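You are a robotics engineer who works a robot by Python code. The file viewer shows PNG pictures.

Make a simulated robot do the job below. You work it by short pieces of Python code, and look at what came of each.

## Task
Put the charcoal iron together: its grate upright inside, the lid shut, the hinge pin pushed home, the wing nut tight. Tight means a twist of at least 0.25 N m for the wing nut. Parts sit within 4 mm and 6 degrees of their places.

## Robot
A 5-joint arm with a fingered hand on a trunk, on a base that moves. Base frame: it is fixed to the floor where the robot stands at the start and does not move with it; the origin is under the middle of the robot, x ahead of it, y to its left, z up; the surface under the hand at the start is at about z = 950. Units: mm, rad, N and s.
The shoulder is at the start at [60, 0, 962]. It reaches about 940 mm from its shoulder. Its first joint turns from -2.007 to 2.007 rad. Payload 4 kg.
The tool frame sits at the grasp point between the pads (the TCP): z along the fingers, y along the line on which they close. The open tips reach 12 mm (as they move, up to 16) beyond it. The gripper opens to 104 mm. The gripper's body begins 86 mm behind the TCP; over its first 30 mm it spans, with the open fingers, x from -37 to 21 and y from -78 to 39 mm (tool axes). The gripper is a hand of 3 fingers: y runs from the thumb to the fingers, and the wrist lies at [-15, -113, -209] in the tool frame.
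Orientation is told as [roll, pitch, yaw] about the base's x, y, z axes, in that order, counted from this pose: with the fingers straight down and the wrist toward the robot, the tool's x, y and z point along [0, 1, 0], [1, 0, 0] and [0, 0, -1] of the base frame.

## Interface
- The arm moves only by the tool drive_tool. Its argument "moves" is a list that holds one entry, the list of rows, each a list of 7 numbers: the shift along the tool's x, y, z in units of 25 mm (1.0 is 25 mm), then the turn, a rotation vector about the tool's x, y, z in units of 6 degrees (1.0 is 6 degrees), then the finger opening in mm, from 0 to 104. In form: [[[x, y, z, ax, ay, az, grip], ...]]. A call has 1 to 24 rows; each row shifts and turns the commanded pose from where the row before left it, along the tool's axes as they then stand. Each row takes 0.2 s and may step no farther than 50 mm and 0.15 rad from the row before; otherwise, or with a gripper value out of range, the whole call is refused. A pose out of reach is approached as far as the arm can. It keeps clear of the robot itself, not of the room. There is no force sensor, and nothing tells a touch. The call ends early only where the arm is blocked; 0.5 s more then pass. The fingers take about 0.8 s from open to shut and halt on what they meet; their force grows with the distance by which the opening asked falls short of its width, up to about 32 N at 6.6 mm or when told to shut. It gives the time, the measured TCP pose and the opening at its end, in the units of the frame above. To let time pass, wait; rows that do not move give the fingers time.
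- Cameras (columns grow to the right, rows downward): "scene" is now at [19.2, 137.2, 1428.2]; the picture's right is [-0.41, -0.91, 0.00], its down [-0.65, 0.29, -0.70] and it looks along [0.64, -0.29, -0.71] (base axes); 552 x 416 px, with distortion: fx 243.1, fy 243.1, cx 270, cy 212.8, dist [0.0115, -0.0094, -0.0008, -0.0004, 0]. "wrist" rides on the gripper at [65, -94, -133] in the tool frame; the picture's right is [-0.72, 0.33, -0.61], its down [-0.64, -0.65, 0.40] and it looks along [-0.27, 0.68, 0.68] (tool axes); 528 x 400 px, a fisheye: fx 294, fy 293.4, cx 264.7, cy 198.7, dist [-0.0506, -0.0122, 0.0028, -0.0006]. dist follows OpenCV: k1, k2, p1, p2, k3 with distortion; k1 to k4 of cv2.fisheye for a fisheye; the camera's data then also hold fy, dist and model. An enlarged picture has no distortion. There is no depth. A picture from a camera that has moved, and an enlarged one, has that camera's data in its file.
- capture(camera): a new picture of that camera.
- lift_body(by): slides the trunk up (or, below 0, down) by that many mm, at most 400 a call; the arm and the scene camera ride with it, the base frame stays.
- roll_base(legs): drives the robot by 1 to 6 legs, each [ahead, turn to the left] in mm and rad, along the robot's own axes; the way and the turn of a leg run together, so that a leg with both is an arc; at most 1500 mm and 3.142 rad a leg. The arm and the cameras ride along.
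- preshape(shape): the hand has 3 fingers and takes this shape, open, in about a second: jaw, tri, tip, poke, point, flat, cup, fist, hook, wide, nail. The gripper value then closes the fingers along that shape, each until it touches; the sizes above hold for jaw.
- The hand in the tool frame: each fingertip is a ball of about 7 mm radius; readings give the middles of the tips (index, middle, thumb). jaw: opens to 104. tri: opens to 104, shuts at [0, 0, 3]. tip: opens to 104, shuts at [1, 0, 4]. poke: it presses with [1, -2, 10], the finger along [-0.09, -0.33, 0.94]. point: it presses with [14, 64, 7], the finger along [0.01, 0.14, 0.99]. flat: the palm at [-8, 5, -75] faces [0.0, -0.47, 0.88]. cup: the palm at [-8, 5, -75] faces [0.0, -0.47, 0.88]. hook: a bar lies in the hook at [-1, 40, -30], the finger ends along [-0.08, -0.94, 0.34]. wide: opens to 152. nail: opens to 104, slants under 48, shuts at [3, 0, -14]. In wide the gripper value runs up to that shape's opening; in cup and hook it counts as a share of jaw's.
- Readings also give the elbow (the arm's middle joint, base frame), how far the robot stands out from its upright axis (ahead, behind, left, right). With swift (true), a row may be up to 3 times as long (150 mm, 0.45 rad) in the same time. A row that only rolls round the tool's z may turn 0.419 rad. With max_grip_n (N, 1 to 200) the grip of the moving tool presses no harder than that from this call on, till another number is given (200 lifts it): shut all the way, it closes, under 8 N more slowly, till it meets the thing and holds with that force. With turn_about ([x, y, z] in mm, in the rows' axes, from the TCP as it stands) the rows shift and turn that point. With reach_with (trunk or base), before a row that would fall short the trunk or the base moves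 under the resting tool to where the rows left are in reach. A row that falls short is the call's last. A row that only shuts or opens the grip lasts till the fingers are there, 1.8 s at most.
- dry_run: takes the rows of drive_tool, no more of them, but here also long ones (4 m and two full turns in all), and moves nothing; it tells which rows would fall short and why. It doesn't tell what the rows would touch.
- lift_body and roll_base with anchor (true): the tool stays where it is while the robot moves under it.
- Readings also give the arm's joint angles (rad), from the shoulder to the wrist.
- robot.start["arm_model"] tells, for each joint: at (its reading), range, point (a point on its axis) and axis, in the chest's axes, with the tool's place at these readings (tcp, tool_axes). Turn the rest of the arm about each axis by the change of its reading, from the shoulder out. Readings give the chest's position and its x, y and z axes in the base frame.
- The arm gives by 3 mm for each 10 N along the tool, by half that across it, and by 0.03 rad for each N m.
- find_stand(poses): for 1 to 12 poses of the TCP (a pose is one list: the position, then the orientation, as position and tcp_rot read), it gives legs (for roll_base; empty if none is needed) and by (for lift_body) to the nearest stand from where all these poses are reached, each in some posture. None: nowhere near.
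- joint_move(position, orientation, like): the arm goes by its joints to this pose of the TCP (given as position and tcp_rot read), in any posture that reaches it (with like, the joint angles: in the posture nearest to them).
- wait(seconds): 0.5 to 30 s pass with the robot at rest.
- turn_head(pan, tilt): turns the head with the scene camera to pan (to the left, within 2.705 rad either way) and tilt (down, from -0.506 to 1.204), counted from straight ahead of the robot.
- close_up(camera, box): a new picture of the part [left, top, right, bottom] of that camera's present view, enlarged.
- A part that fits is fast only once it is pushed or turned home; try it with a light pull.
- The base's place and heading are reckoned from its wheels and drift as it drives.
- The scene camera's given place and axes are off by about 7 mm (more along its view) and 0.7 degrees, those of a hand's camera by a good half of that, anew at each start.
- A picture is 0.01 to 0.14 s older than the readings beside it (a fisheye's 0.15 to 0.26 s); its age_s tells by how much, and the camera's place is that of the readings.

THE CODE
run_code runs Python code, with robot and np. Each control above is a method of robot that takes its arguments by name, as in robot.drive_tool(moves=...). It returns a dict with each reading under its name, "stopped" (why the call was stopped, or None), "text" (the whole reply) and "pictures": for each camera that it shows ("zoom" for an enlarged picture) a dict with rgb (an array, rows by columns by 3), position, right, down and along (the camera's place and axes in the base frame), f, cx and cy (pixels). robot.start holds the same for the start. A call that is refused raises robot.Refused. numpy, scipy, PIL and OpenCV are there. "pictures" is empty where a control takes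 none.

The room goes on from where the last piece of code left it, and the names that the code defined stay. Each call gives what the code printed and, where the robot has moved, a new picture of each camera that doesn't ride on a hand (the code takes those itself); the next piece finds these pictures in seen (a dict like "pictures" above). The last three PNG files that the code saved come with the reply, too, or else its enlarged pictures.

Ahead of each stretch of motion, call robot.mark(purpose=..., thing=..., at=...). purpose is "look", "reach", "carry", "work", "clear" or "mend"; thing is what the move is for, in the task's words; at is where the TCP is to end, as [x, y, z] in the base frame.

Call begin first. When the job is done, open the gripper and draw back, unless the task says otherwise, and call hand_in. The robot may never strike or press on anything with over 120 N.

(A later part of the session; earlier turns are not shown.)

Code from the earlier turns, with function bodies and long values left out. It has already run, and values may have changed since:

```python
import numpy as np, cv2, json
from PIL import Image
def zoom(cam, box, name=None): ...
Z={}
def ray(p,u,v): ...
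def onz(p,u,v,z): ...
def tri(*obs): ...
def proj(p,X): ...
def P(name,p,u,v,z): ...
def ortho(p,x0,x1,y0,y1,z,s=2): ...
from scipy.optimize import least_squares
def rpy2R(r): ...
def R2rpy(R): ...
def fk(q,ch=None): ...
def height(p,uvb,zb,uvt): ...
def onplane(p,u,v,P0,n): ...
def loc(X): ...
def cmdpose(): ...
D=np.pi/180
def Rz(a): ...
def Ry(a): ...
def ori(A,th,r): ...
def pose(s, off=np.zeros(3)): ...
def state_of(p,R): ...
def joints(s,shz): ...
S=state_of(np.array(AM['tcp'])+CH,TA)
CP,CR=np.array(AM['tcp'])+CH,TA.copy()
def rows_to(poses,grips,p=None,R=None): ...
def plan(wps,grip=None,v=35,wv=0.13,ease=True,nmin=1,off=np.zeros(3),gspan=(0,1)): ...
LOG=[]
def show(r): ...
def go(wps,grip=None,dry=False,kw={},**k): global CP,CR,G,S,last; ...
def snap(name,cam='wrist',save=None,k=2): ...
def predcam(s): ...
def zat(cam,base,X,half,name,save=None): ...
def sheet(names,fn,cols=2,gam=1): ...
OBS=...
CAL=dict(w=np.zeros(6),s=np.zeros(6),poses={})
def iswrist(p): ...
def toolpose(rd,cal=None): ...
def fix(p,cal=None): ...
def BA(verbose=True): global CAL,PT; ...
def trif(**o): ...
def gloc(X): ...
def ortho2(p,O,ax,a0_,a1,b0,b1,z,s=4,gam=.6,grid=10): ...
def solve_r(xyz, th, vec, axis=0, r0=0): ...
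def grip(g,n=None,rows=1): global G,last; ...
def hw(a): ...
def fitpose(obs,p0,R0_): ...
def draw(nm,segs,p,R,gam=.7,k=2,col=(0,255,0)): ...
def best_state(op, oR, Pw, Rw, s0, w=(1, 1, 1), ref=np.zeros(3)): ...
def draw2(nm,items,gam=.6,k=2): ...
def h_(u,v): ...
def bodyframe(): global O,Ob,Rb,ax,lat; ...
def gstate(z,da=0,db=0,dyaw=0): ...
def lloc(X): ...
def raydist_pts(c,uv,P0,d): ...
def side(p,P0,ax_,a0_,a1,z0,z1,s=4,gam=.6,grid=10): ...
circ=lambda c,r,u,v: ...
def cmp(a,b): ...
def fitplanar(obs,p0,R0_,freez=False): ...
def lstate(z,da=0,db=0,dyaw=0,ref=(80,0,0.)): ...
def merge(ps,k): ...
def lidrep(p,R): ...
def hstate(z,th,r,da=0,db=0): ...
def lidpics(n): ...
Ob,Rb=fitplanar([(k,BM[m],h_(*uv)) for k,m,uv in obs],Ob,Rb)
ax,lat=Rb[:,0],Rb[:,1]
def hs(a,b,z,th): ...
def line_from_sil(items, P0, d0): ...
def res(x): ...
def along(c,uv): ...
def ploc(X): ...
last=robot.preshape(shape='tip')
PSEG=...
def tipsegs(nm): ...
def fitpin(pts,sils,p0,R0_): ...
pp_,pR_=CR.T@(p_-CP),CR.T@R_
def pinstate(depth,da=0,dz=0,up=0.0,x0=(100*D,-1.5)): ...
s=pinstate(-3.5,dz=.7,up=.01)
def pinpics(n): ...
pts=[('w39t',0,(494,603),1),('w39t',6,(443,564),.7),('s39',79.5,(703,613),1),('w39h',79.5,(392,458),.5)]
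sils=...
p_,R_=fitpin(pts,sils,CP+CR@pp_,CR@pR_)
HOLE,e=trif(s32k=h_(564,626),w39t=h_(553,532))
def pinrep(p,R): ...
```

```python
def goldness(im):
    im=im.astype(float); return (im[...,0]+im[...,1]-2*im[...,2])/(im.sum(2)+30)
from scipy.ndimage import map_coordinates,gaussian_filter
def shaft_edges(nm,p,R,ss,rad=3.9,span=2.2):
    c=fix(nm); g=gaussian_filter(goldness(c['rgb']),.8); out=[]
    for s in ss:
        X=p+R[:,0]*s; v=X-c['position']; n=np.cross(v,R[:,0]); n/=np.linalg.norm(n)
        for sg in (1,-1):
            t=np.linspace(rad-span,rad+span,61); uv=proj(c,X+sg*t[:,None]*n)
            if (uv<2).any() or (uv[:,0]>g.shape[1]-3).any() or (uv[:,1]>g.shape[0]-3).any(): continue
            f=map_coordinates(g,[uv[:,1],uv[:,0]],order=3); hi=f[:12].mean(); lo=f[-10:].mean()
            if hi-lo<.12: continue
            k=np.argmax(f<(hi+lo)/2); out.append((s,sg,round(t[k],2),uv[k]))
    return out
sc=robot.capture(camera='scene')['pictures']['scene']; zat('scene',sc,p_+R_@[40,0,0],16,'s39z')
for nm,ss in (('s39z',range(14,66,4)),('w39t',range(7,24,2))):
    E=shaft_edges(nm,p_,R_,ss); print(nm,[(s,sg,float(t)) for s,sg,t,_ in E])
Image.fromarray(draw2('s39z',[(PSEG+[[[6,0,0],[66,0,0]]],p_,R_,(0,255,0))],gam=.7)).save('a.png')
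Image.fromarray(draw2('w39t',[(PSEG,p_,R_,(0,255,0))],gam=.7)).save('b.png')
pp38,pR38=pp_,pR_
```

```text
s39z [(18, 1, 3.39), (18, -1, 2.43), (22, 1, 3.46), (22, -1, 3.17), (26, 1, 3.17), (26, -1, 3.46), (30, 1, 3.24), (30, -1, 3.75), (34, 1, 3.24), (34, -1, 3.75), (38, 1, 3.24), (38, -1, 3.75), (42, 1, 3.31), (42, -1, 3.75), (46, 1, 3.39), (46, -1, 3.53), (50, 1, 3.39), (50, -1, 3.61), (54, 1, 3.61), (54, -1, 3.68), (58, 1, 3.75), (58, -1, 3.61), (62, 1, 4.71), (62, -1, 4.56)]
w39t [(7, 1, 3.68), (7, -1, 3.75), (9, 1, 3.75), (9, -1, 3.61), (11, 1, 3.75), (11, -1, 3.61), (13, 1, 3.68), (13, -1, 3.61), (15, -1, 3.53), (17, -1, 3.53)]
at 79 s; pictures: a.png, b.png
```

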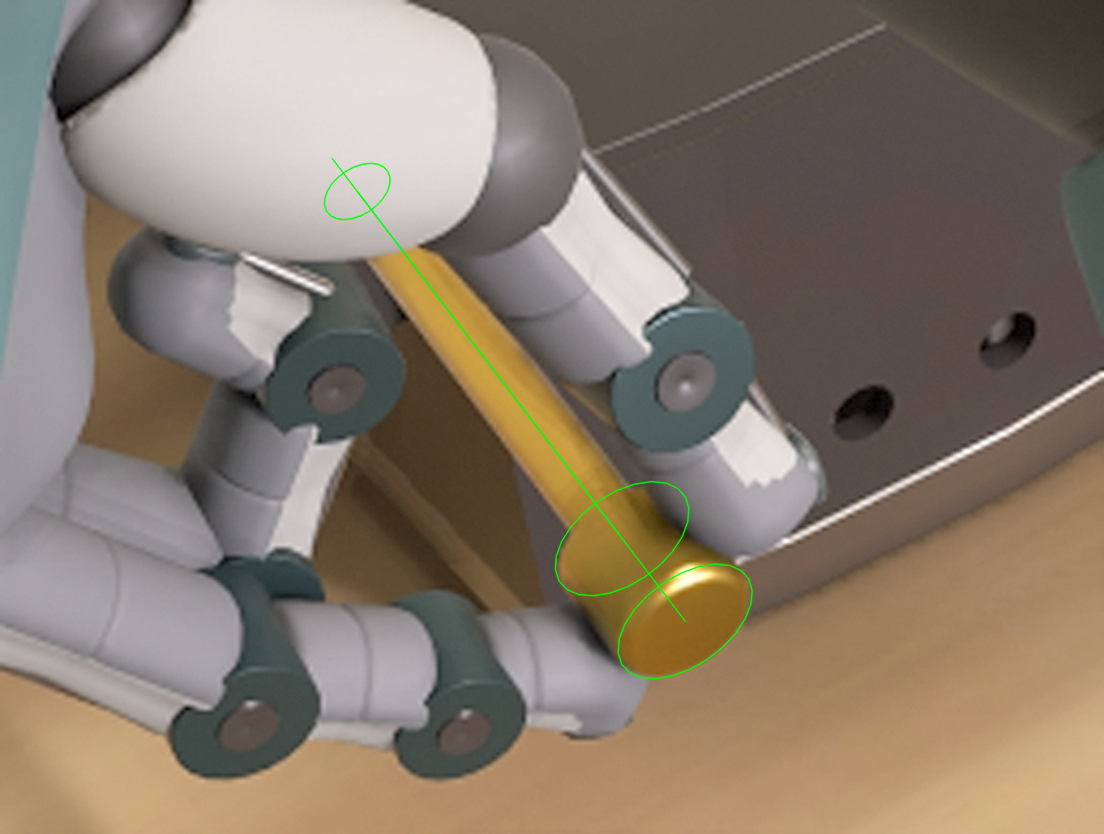

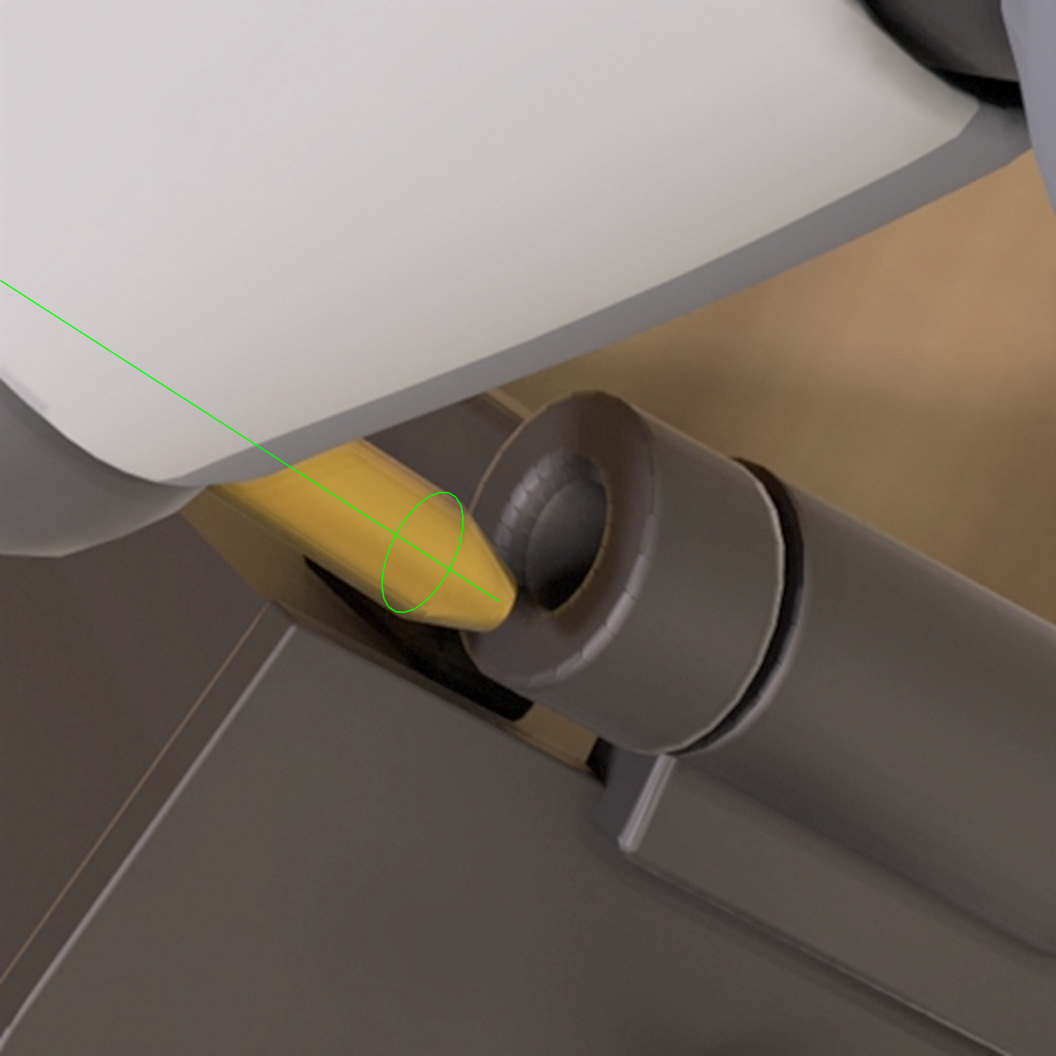

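```python
pp_,pR_=CR.T@(p_-CP),CR.T@R_
s=pinstate(-2.5,dz=.5,up=0); print(s-S,s[3]/D)
go([s],v=3,wv=.03)
pinpics(40)
```

```text
[ 1.767  0.408 -0.49   0.073 -0.062] 102.9919927591322
stopped None t 80.0 pos [571.9, 72.5, 936.2] rot [0.277, 0.633, 1.917] w 10.4 chest [-0.3, -0.9, 1063.4] q [-0.208, 0.723, 0.0, 1.328, 0.0, 1.312, -1.543]
  err [-2.5 -0.4 -0. ] [ 0.001 -0.004 -0.001] tips [[1.7, 11.4, 4.3], [-8.1, -1.7, -59.2], [0.9, -13.5, 3.1]]
at 80 s; pictures: scene, a.png, b.png, c.png
```

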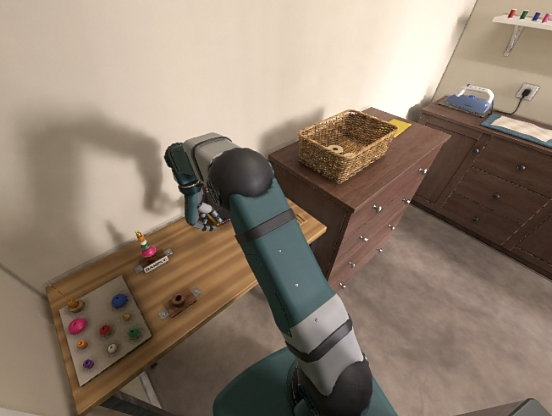

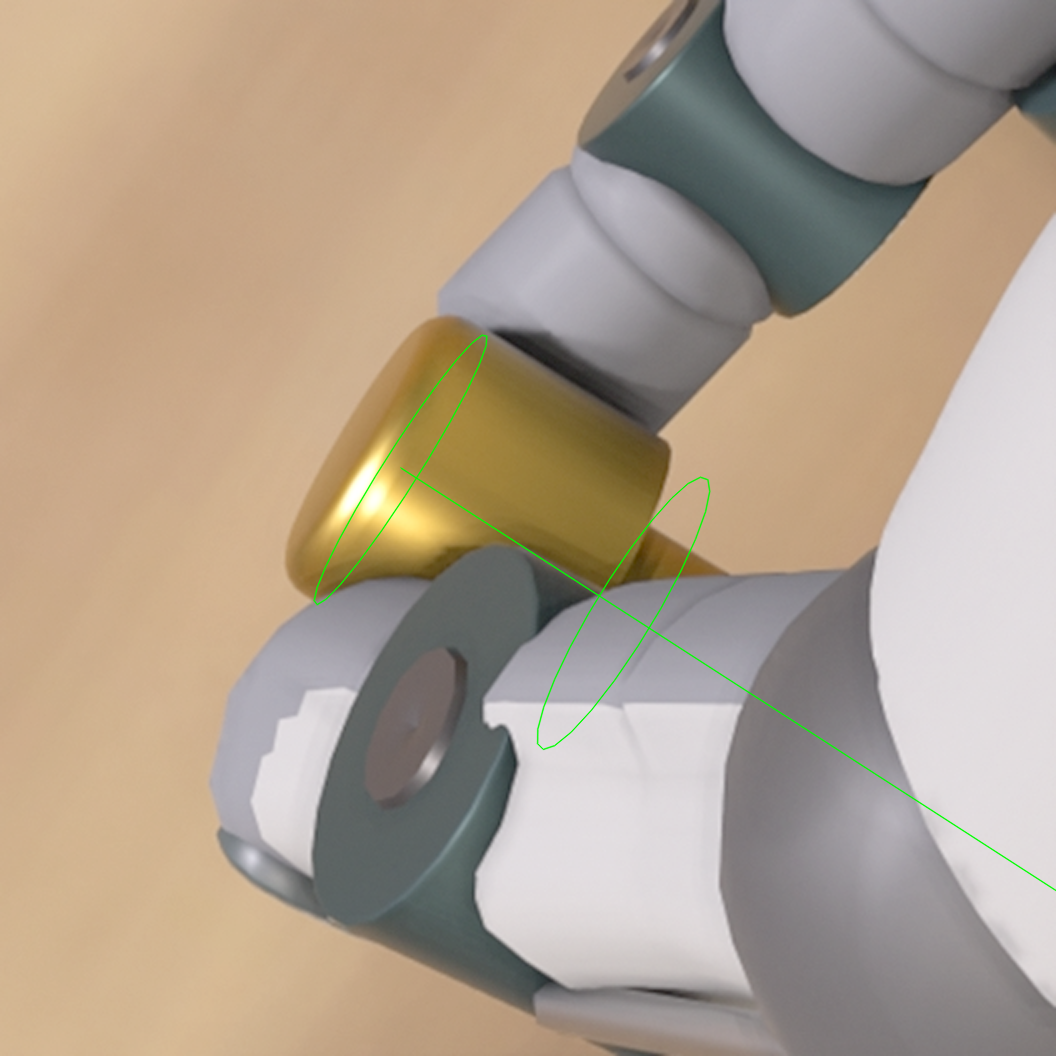

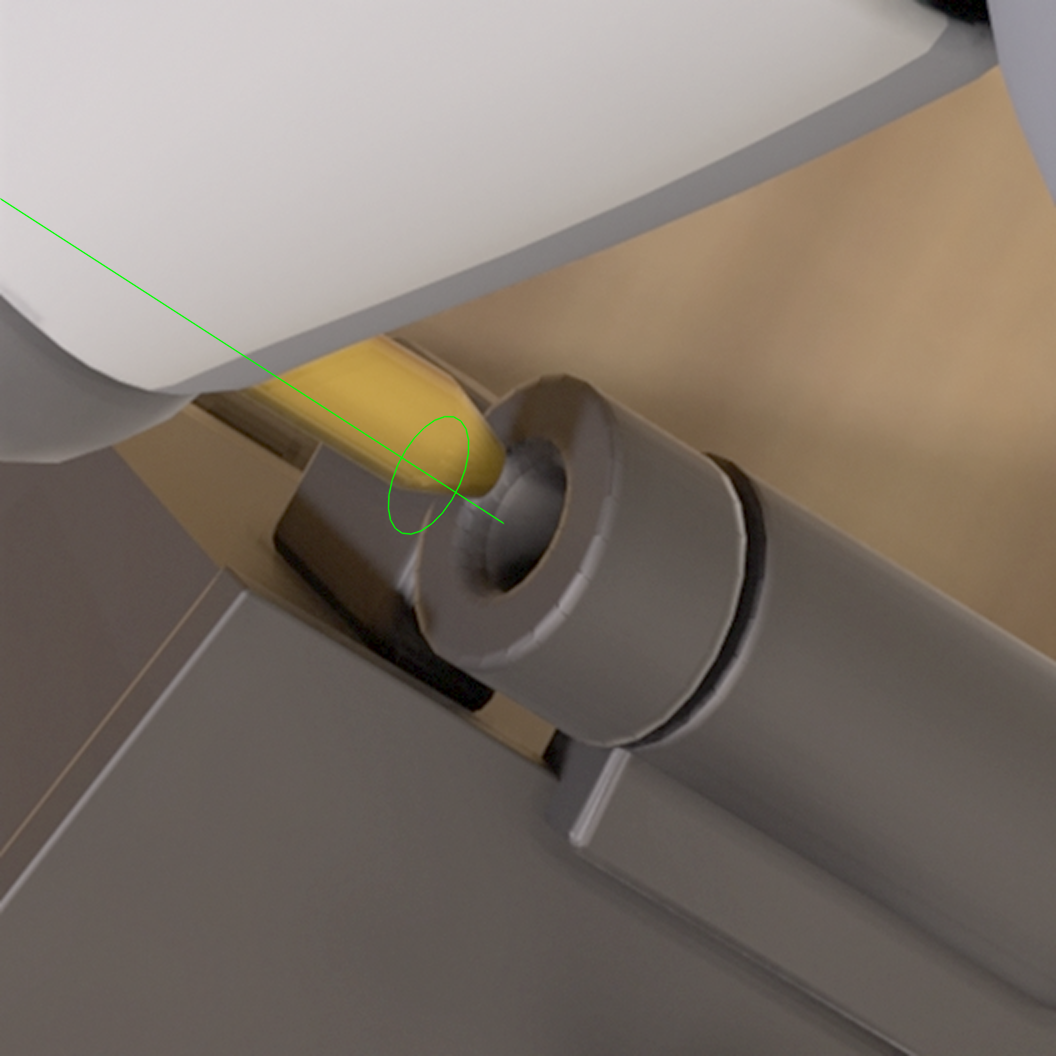

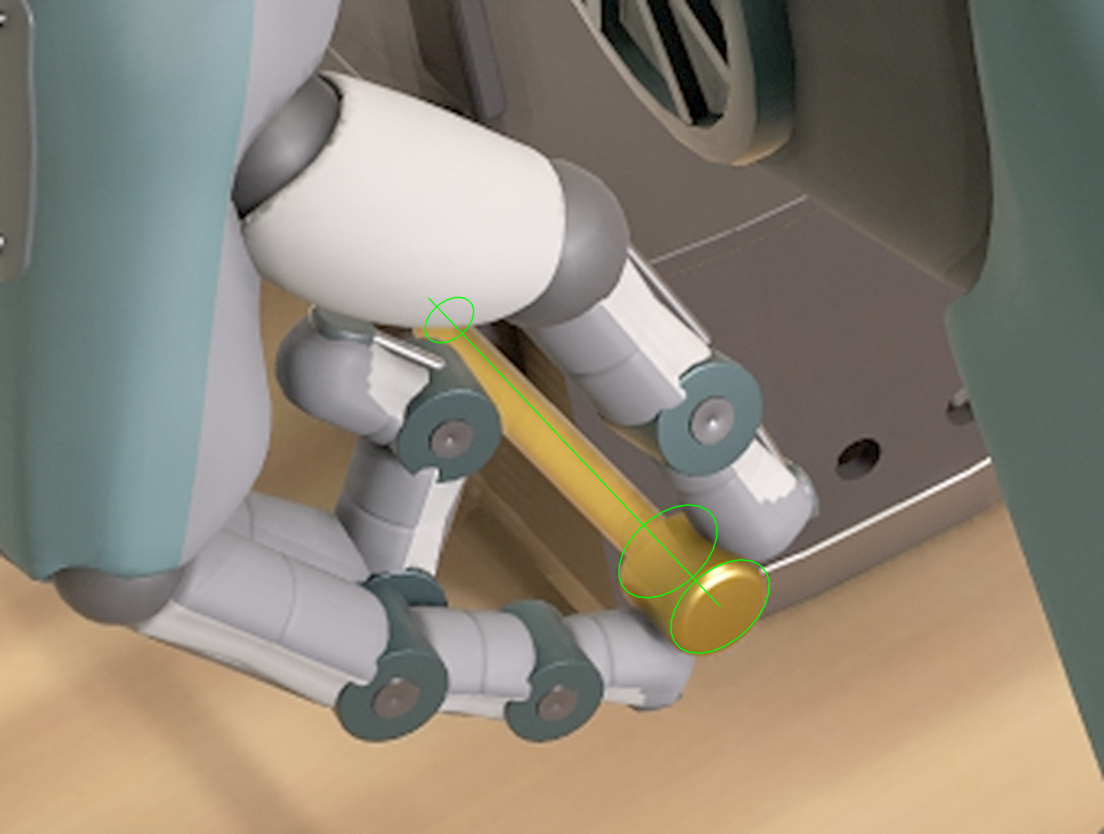

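```python
pts=[('w40t',0,(484,469),1),('s40',79.5,(717,606),1),('w40h',79.5,(366,455),.5)]
sils=[('w40t',3.9,(246,391)),('w40t',3.9,(395,486)),('w40t',3.9,(388,336)),('w40t',3.9,(456,381)),('w40h',8,(468,320)),('w40h',8,(667,441)),('w40h',3.9,(650,528)),('w40h',3.9,(722,574)),('s40',3.9,(478,333)),('s40',3.9,(662,512)),('s40',3.9,(503,432)),('s40',3.9,(620,548))]
p_,R_=fitpin(pts,sils,CP+CR@pp_,CR@pR_)
HOLE,e=trif(s32k=h_(564,626),w40t=h_(511,517)); print(HOLE,e,Rb.T@(HOLE-Ob)); pinrep(p_,R_)
sc=robot.capture(camera='scene')['pictures']['scene']; zat('scene',sc,p_+R_@[40,0,0],16,'s40z')
for nm,ss in (('s40z',range(10,62,4)),('w40t',range(7,24,2))):
    E=shaft_edges(nm,p_,R_,ss); print(nm,[(s,sg,float(t)) for s,sg,t,_ in E])
Image.fromarray(draw2('s40z',[(PSEG+[[[6,0,0],[66,0,0]]],p_,R_,(0,255,0))],gam=.7)).save('a.png')
```

```text
res [ 0.1  0.   0.7 -0.   0.5 -0.  -0.3 -0.   0.1 -0.1 -0.1 -0.  -0.2 -0.3  0.2 -0.2 -0.2  0.1]
[640.3  91.3 935.2] [0.0, 0.0] [-13.444 -35.322 936.175]
tip [-1.407 -0.445 -4.539] head [  0.335 -73.369  -1.668] dir [-0.024  0.999 -0.039] head in tool [1.578 0.134 3.787]
s40z [(10, -1, 3.68), (14, 1, 4.34), (14, -1, 3.53), (18, -1, 3.53), (22, 1, 2.21), (22, -1, 3.24), (26, 1, 3.39), (26, -1, 3.17), (30, 1, 3.39), (30, -1, 3.09), (34, 1, 3.46), (34, -1, 3.53), (38, 1, 3.53), (38, -1, 3.46), (42, 1, 3.61), (42, -1, 3.39), (46, 1, 3.68), (46, -1, 3.39), (50, 1, 3.83), (50, -1, 3.31), (54, 1, 3.83), (54, -1, 3.31), (58, 1, 4.19), (58, -1, 3.24)]
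w40t [(7, 1, 3.75), (7, -1, 3.75), (9, 1, 3.9), (9, -1, 3.75), (11, 1, 3.46), (11, -1, 3.75), (13, -1, 3.53), (15, -1, 3.53)]
at 80 s; pictures: a.png
```

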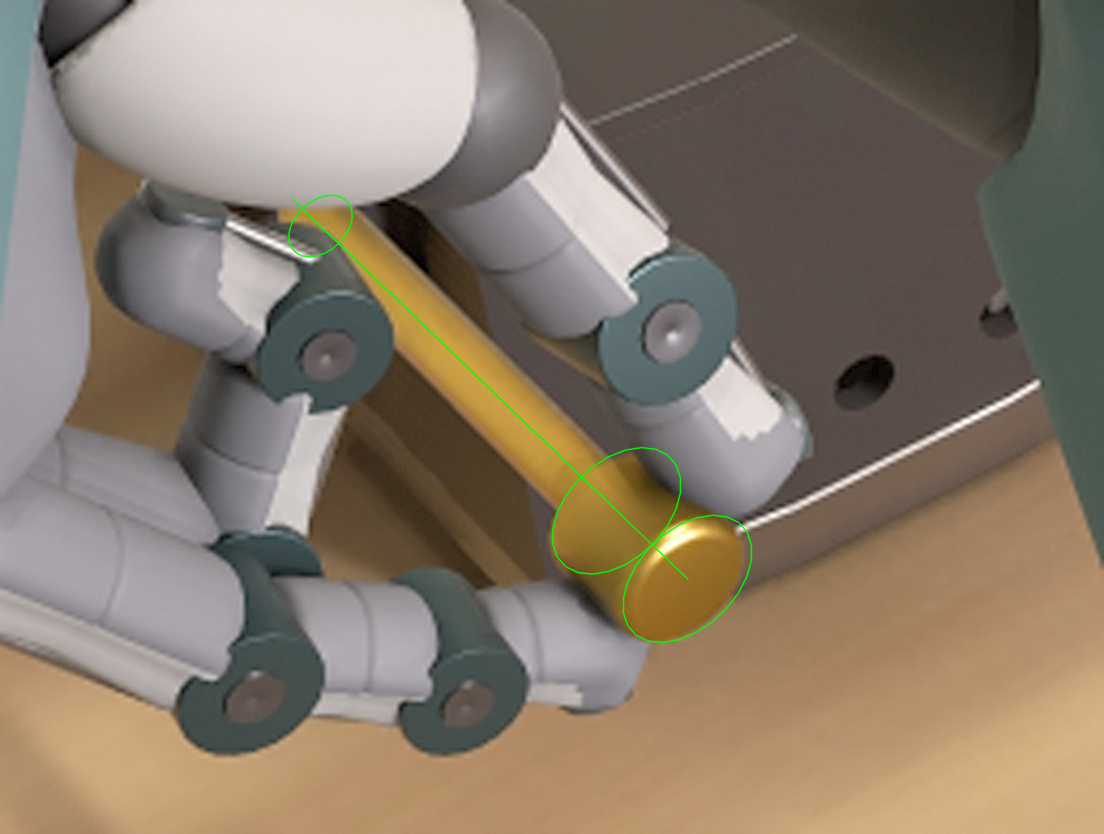

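```python
robot.mark(purpose='work',thing='hinge pin',at=[608,83,937])
pp_,pR_=CR.T@(p_-CP),CR.T@R_
s1=pinstate(-1,dz=0,up=0.01); s2=pinstate(9,dz=0,up=0.01); print(s1-S,s2-S)
go([s1,s2],v=3.5,wv=.03,ease=False)
pinpics(41)
```

```text
[-0.77   0.023  1.168 -0.05   0.024] [ 8.81   2.89   1.168 -0.05   0.025]
stopped None t 81.4 pos [582.4, 73.4, 936.4] rot [0.224, 0.643, 1.867] w 10.0 chest [-0.5, -0.9, 1063.5] q [-0.208, 0.719, 0.0, 1.326, 0.0, 1.276, -1.525]
  err [-0.8 -2.4 -1. ] [-0.001  0.002  0.004] tips [[1.5, 11.2, 4.3], [-8.1, -1.7, -59.2], [2.8, -11.9, 2.7]]
at 81 s; pictures: scene, a.png, b.png, c.png
```

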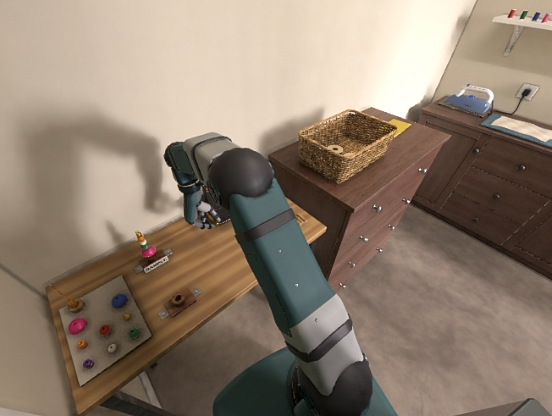

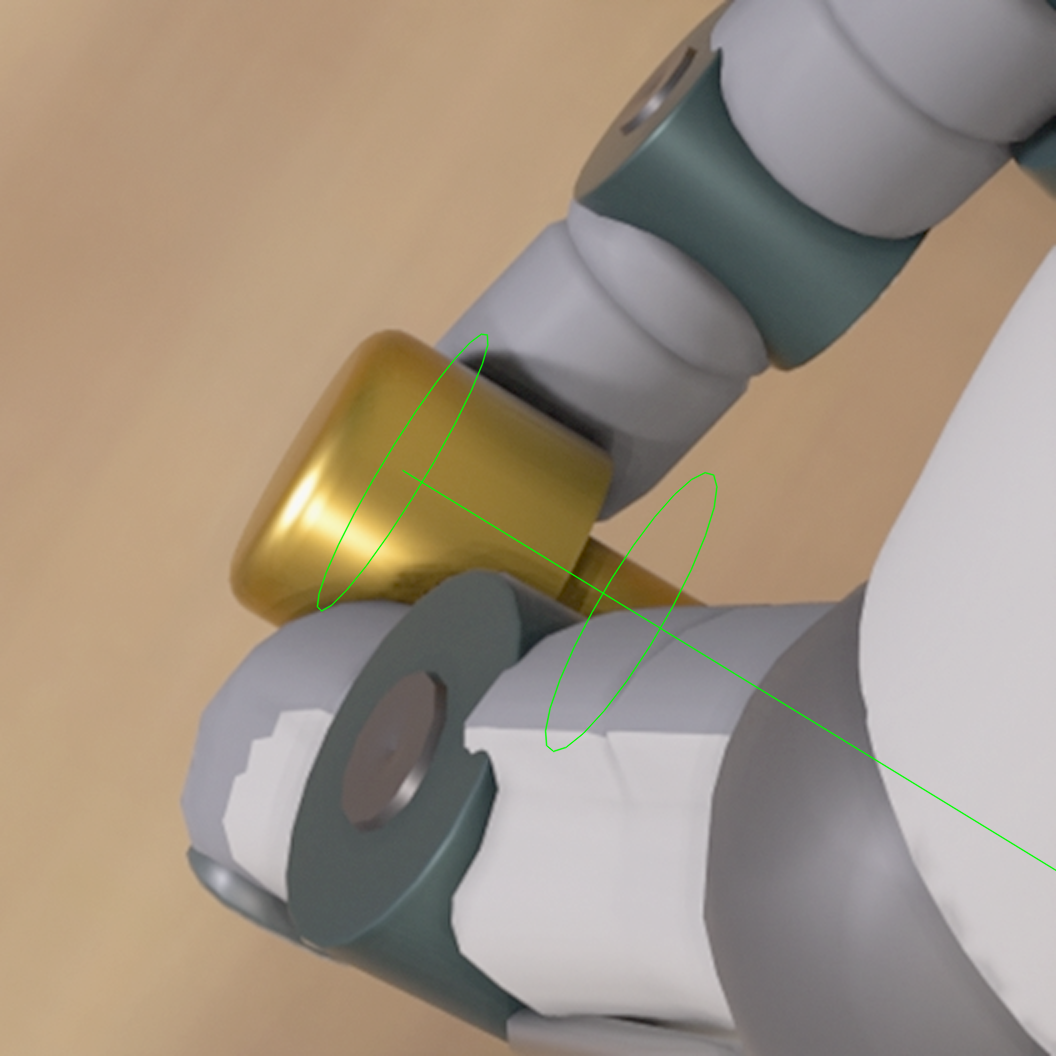

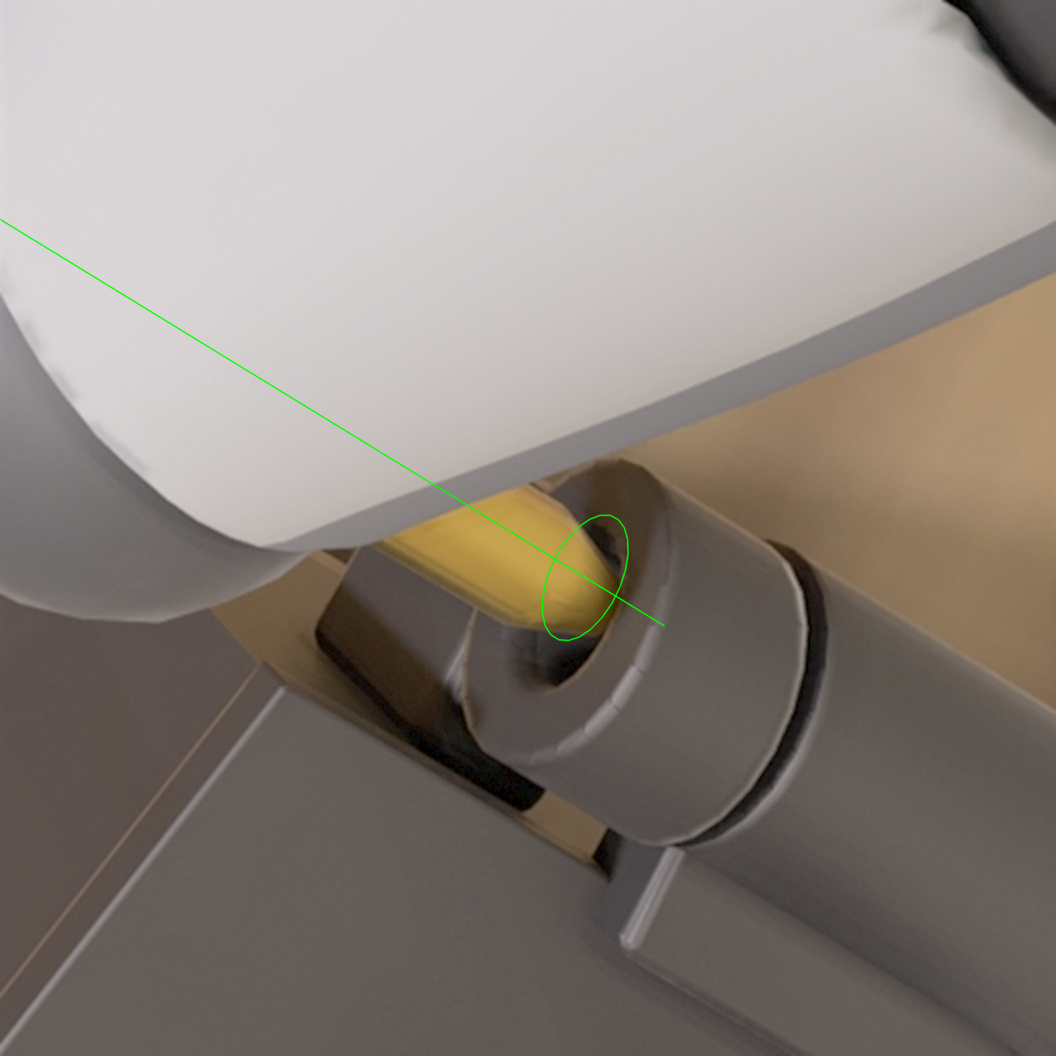

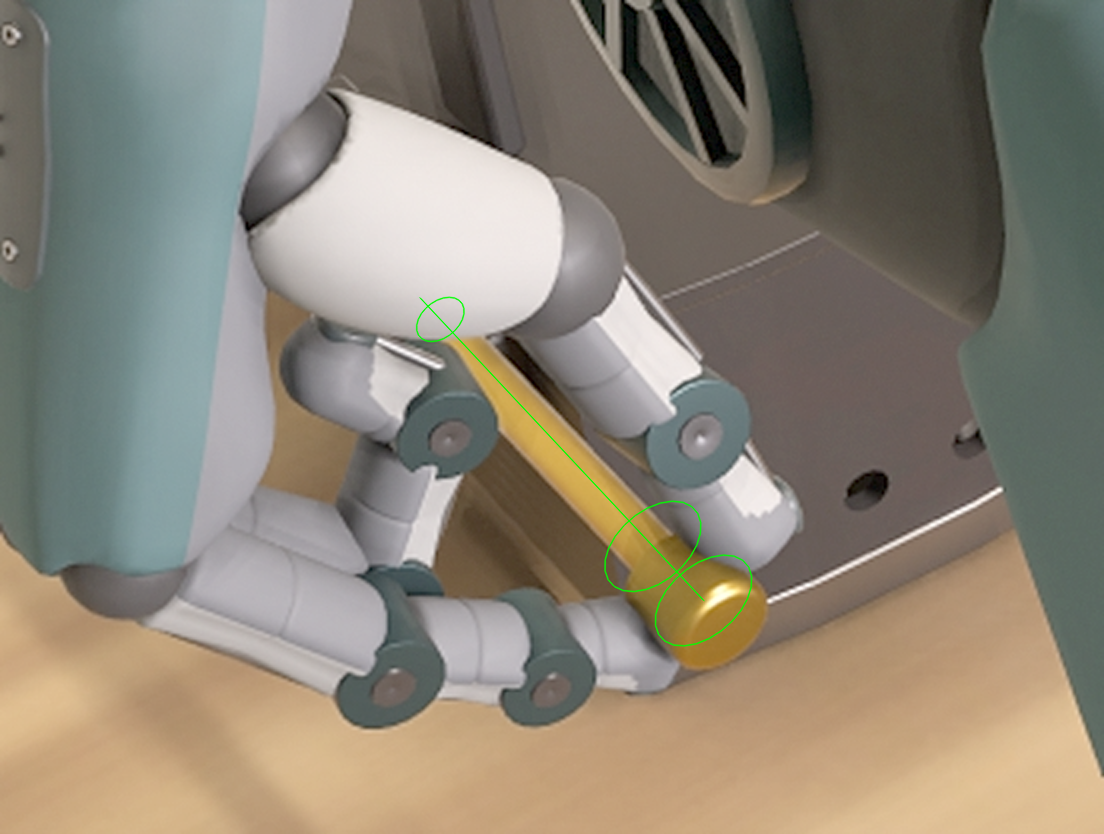

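```python
pts=[('w41t',0,(598,607),.7),('w41t',7.5,(533,558),.7),('s41',79.5,(720,624),1),('w41h',79.5,(312,467),.5)]
sils=[('w41t',3.9,(378,545)),('w41t',3.9,(510,622)),('w41t',3.9,(533,485)),('w41t',3.9,(556,498)),('w41h',8,(415,334)),('w41h',8,(608,458)),('w41h',3.9,(590,537)),('w41h',3.9,(703,603)),('s41',3.9,(490,340)),('s41',3.9,(672,532)),('s41',3.9,(500,432)),('s41',3.9,(628,568))]
p_,R_=fitpin(pts,sils,CP+CR@pp_,CR@pR_)
HOLE,e=trif(s32k=h_(564,626),w41t=h_(568,606)); print(HOLE,e,Rb.T@(HOLE-Ob)); pinrep(p_,R_)
sc=robot.capture(camera='scene')['pictures']['scene']; zat('scene',sc,p_+R_@[40,0,0],16,'s41z')
for nm,ss in (('s41z',range(10,62,4)),):
    E=shaft_edges(nm,p_,R_,ss); print(nm,[(s,sg,float(t)) for s,sg,t,_ in E])
Image.fromarray(draw2('s41z',[(PSEG+[[[6,0,0],[66,0,0]]],p_,R_,(0,255,0))],gam=.7)).save('a.png')
zat('wrist',Z['w41'],HOLE,20,'w41z'); Image.fromarray(draw2('w41z',[],gam=.5)).save('b.png')
```

```text
res [ 0.7  0.1 -1.  -0.4  0.3  0.1  1.6  0.6  0.1  0.   0.1  0.1  0.1 -0.3 -0.2 -0.2  0.1  0.   0.4  0.4]
[647.7  90.8 928.2] [0.1, 0.1] [-10.844 -28.376 929.175]
tip [-1.528  1.695  1.835] head [ -0.566 -71.262  -0.524] dir [-0.013  0.999  0.032] head in tool [1.884 4.061 8.489]
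s41z [(10, -1, 3.46), (14, 1, 4.19), (14, -1, 3.17), (18, 1, 2.43), (18, -1, 3.31), (22, 1, 2.87), (22, -1, 3.24), (26, 1, 4.12), (26, -1, 3.17), (30, 1, 3.53), (30, -1, 3.09), (34, 1, 3.61), (34, -1, 3.39), (38, 1, 3.61), (38, -1, 3.39), (42, 1, 3.68), (42, -1, 3.46), (46, 1, 3.75), (46, -1, 3.46), (50, 1, 3.75), (50, -1, 3.46), (54, 1, 3.75), (54, -1, 3.46), (58, 1, 3.75), (58, -1, 3.46)]
at 81 s; pictures: a.png, b.png
```

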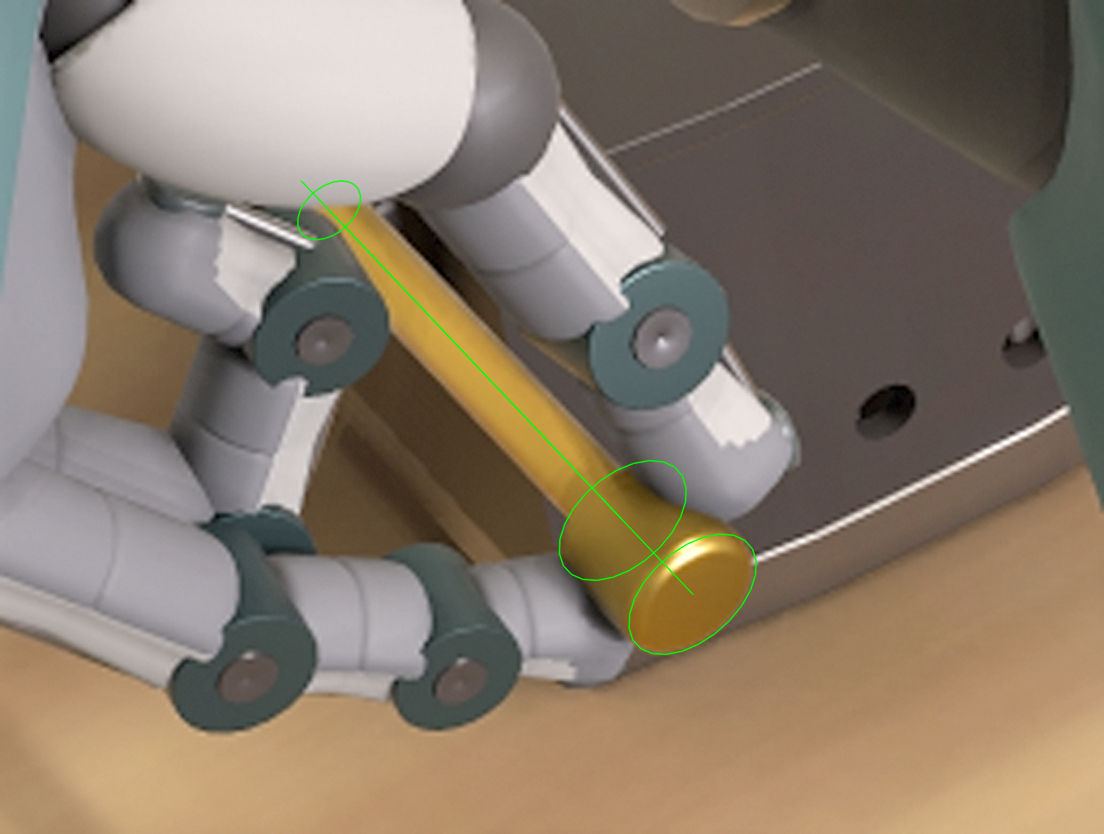

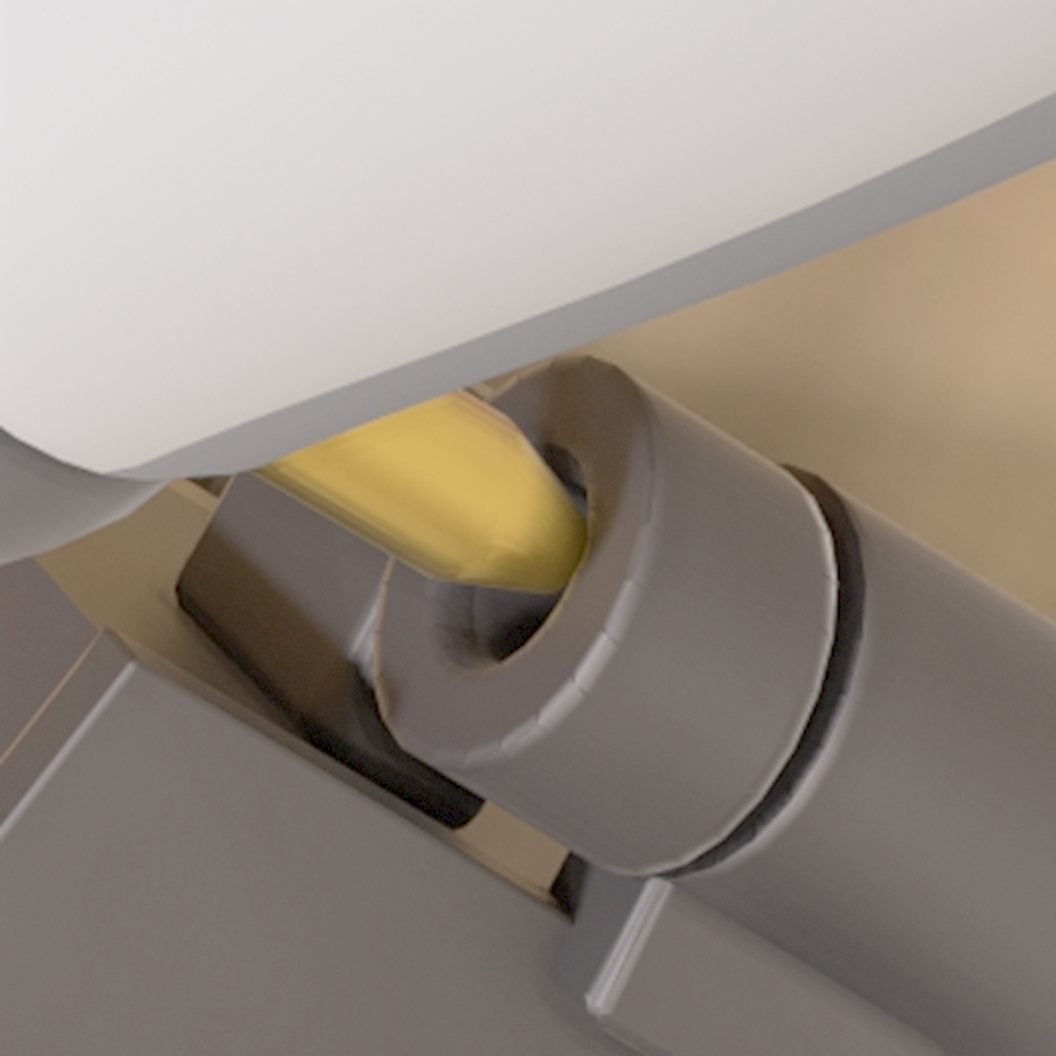

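```python
for k,uv in (('s38',(881,505)),('s39z',(863,413)),('s40z',(864,382)),('s41z',(886,412))):
    print(k,(Rb.T@(onz(fix(k),*h_(*uv),873)-Ob)).round(1))
for k,uv in (('s39z',(885,25)),('s40z',(795,37)),('s41z',(820,66))):
    print(k,(Rb.T@(onz(fix(k),*h_(*uv),933.5)-Ob)).round(1))
for k,uv in (('w38t',(577,568)),('w39t',(553,532)),('w40t',(511,517)),('w41t',(568,606))):
    print(k,(Rb.T@(onz(fix(k),*h_(*uv),934.5)-Ob)).round(1))
for r in LOG[-4:]:
    pf,Rf=fk(r['joint angles'],np.array([0,0,1063.5])); print(r['position'],pf.round(1))
```

```text
s38 [ 43.3 -50.4 874. ]
s39z [ 43.1 -50.5 874. ]
s40z [ 43.2 -50.6 874. ]
s41z [ 42.6 -49.9 874. ]
s39z [ 53.1 -53.1 934.5]
s40z [ 41.2 -52.6 934.5]
s41z [ 41.  -51.9 934.5]
w38t [-12.4 -33.3 935.5]
w39t [-13.4 -32.5 935.5]
w40t [-13.4 -34.9 935.5]
w41t [-11.4 -31.9 935.5]
[559.3, 69.5, 937.6] [558.6  69.2 938.9]
[570.4, 71.6, 936.6] [571.2  72.5 937.4]
[571.9, 72.5, 936.2] [573.   72.8 936.5]
[582.4, 73.4, 936.4] [581.5  74.9 937. ]
at 81 s; pictures: none, as the robot has not moved
```

```python
print(p_,R_[:,0]); pinrep(p_,R_)
b=snap('w42',save='a.png'); sc=robot.capture(camera='scene')['pictures']['scene']
zat('wrist',b,HOLE-25*lat,90,'w42m'); zat('scene',sc,p_+R_@[25,0,0],30,'s42')
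Image.fromarray(draw2('w42m',[(PSEG,p_,R_,(0,255,0))],gam=.6)).save('b.png')
Image.fromarray(draw2('s42',[],gam=.6)).save('c.png')
```

```text
[648.886  92.75  930.035] [-0.954 -0.299 -0.032]
tip [-1.528  1.695  1.835] head [ -0.566 -71.262  -0.524] dir [-0.013  0.999  0.032] head in tool [1.884 4.061 8.489]
at 81 s; pictures: a.png, b.png, c.png
```

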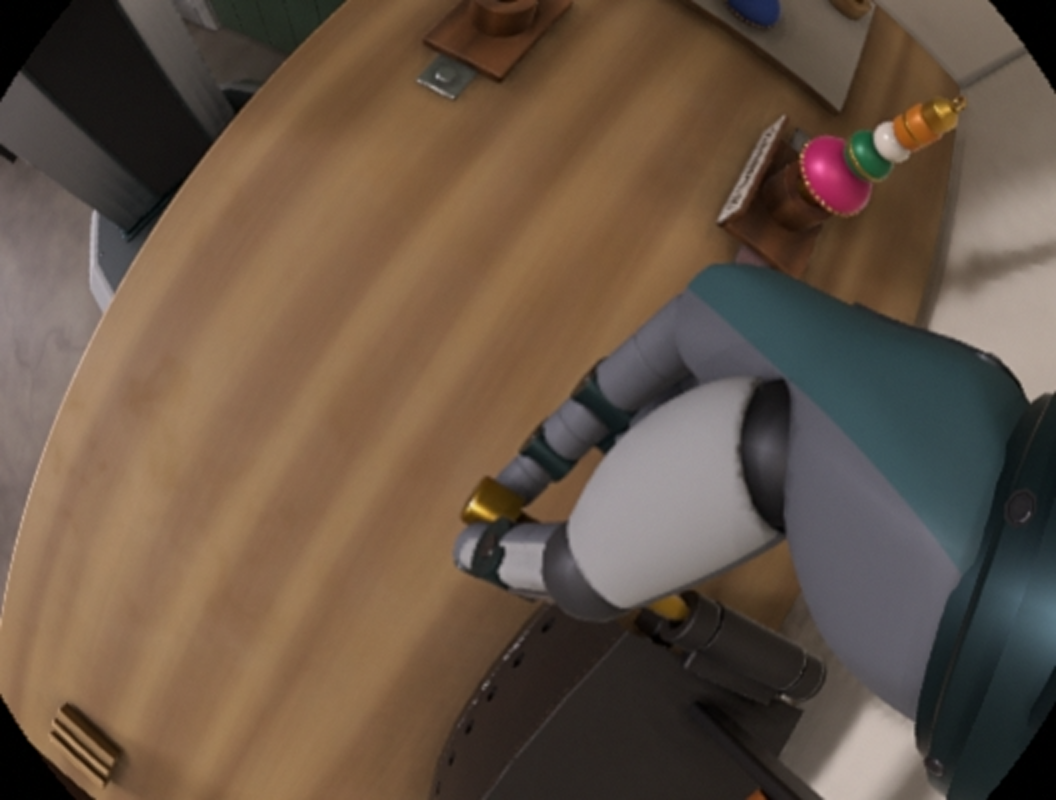

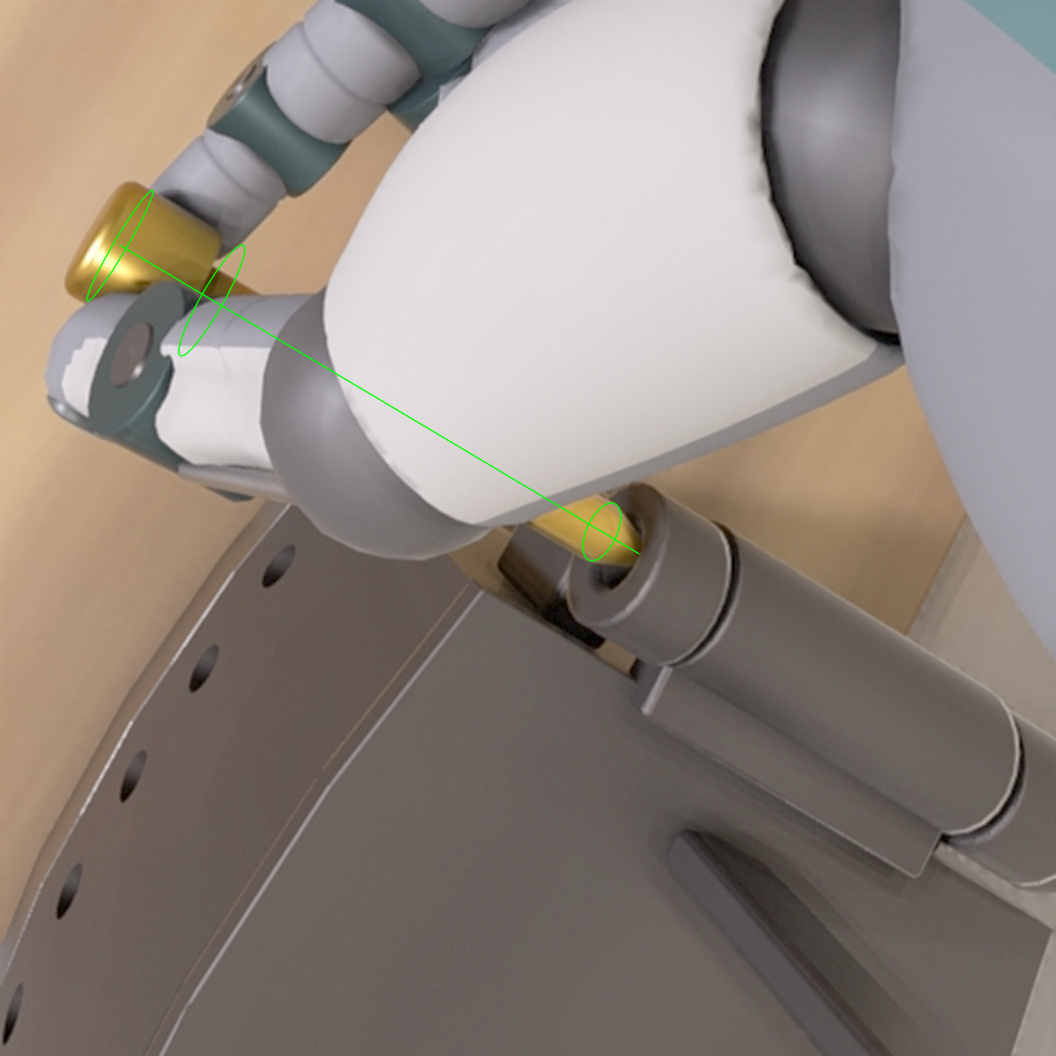

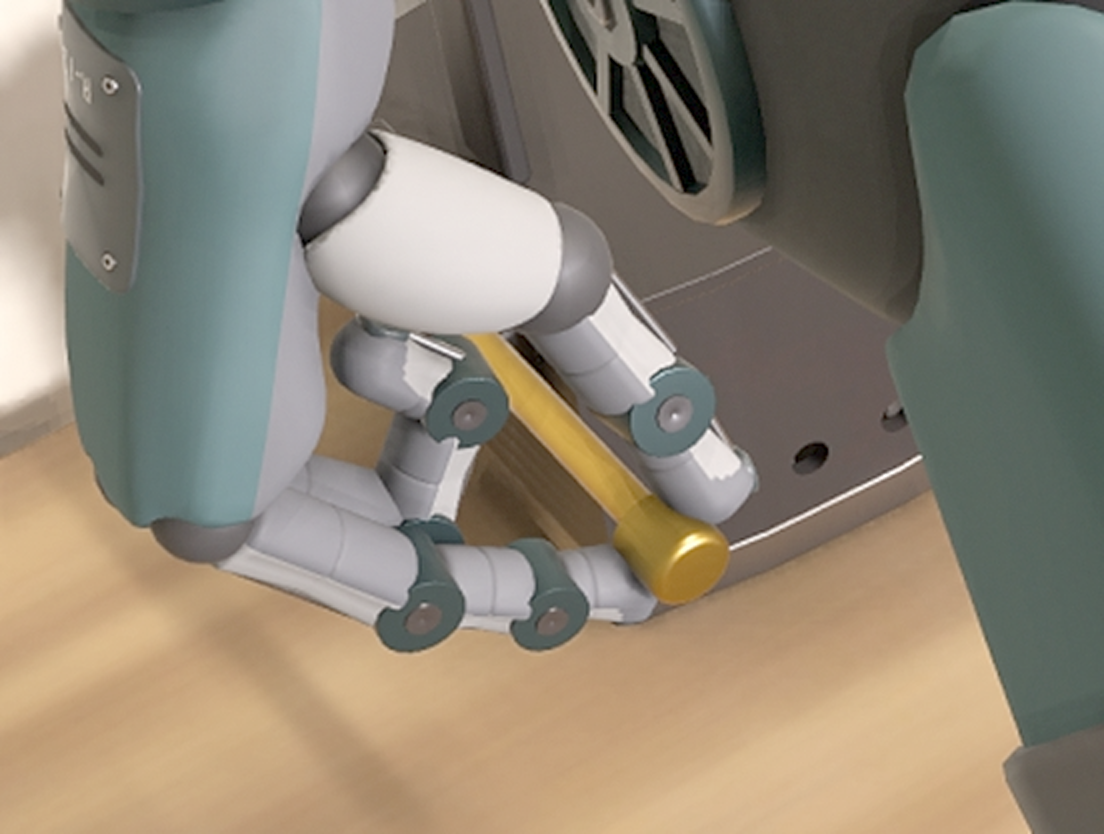

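```python
zat('wrist',b,p_+R_@[75,0,0],36,'w42h'); zat('wrist',b,HOLE-3*lat,30,'w42t')
Image.fromarray(draw2('w42h',[(PSEG,p_,R_,(0,255,0))],gam=.6)).save('a.png')
Image.fromarray(draw2('w42t',[],gam=.45)).save('b.png')
Image.fromarray(draw2('s42',[(PSEG,p_,R_,(0,255,0))],gam=.6)).save('c.png')
print([np.array(s).shape for s in PSEG],[np.array(s)[0] for s in PSEG])
c=fix('w42t'); print(Rb.T@(c['position']-HOLE))
```

```text
[(2, 3), (25, 3), (25, 3), (25, 3)] [array([0, 0, 0]), array([66.3,  8. ,  0. ]), array([80.,  8.,  0.]), array([6., 4., 0.])]
[ -13.496 -103.266  176.753]
at 81 s; pictures: a.png, b.png, c.png
```

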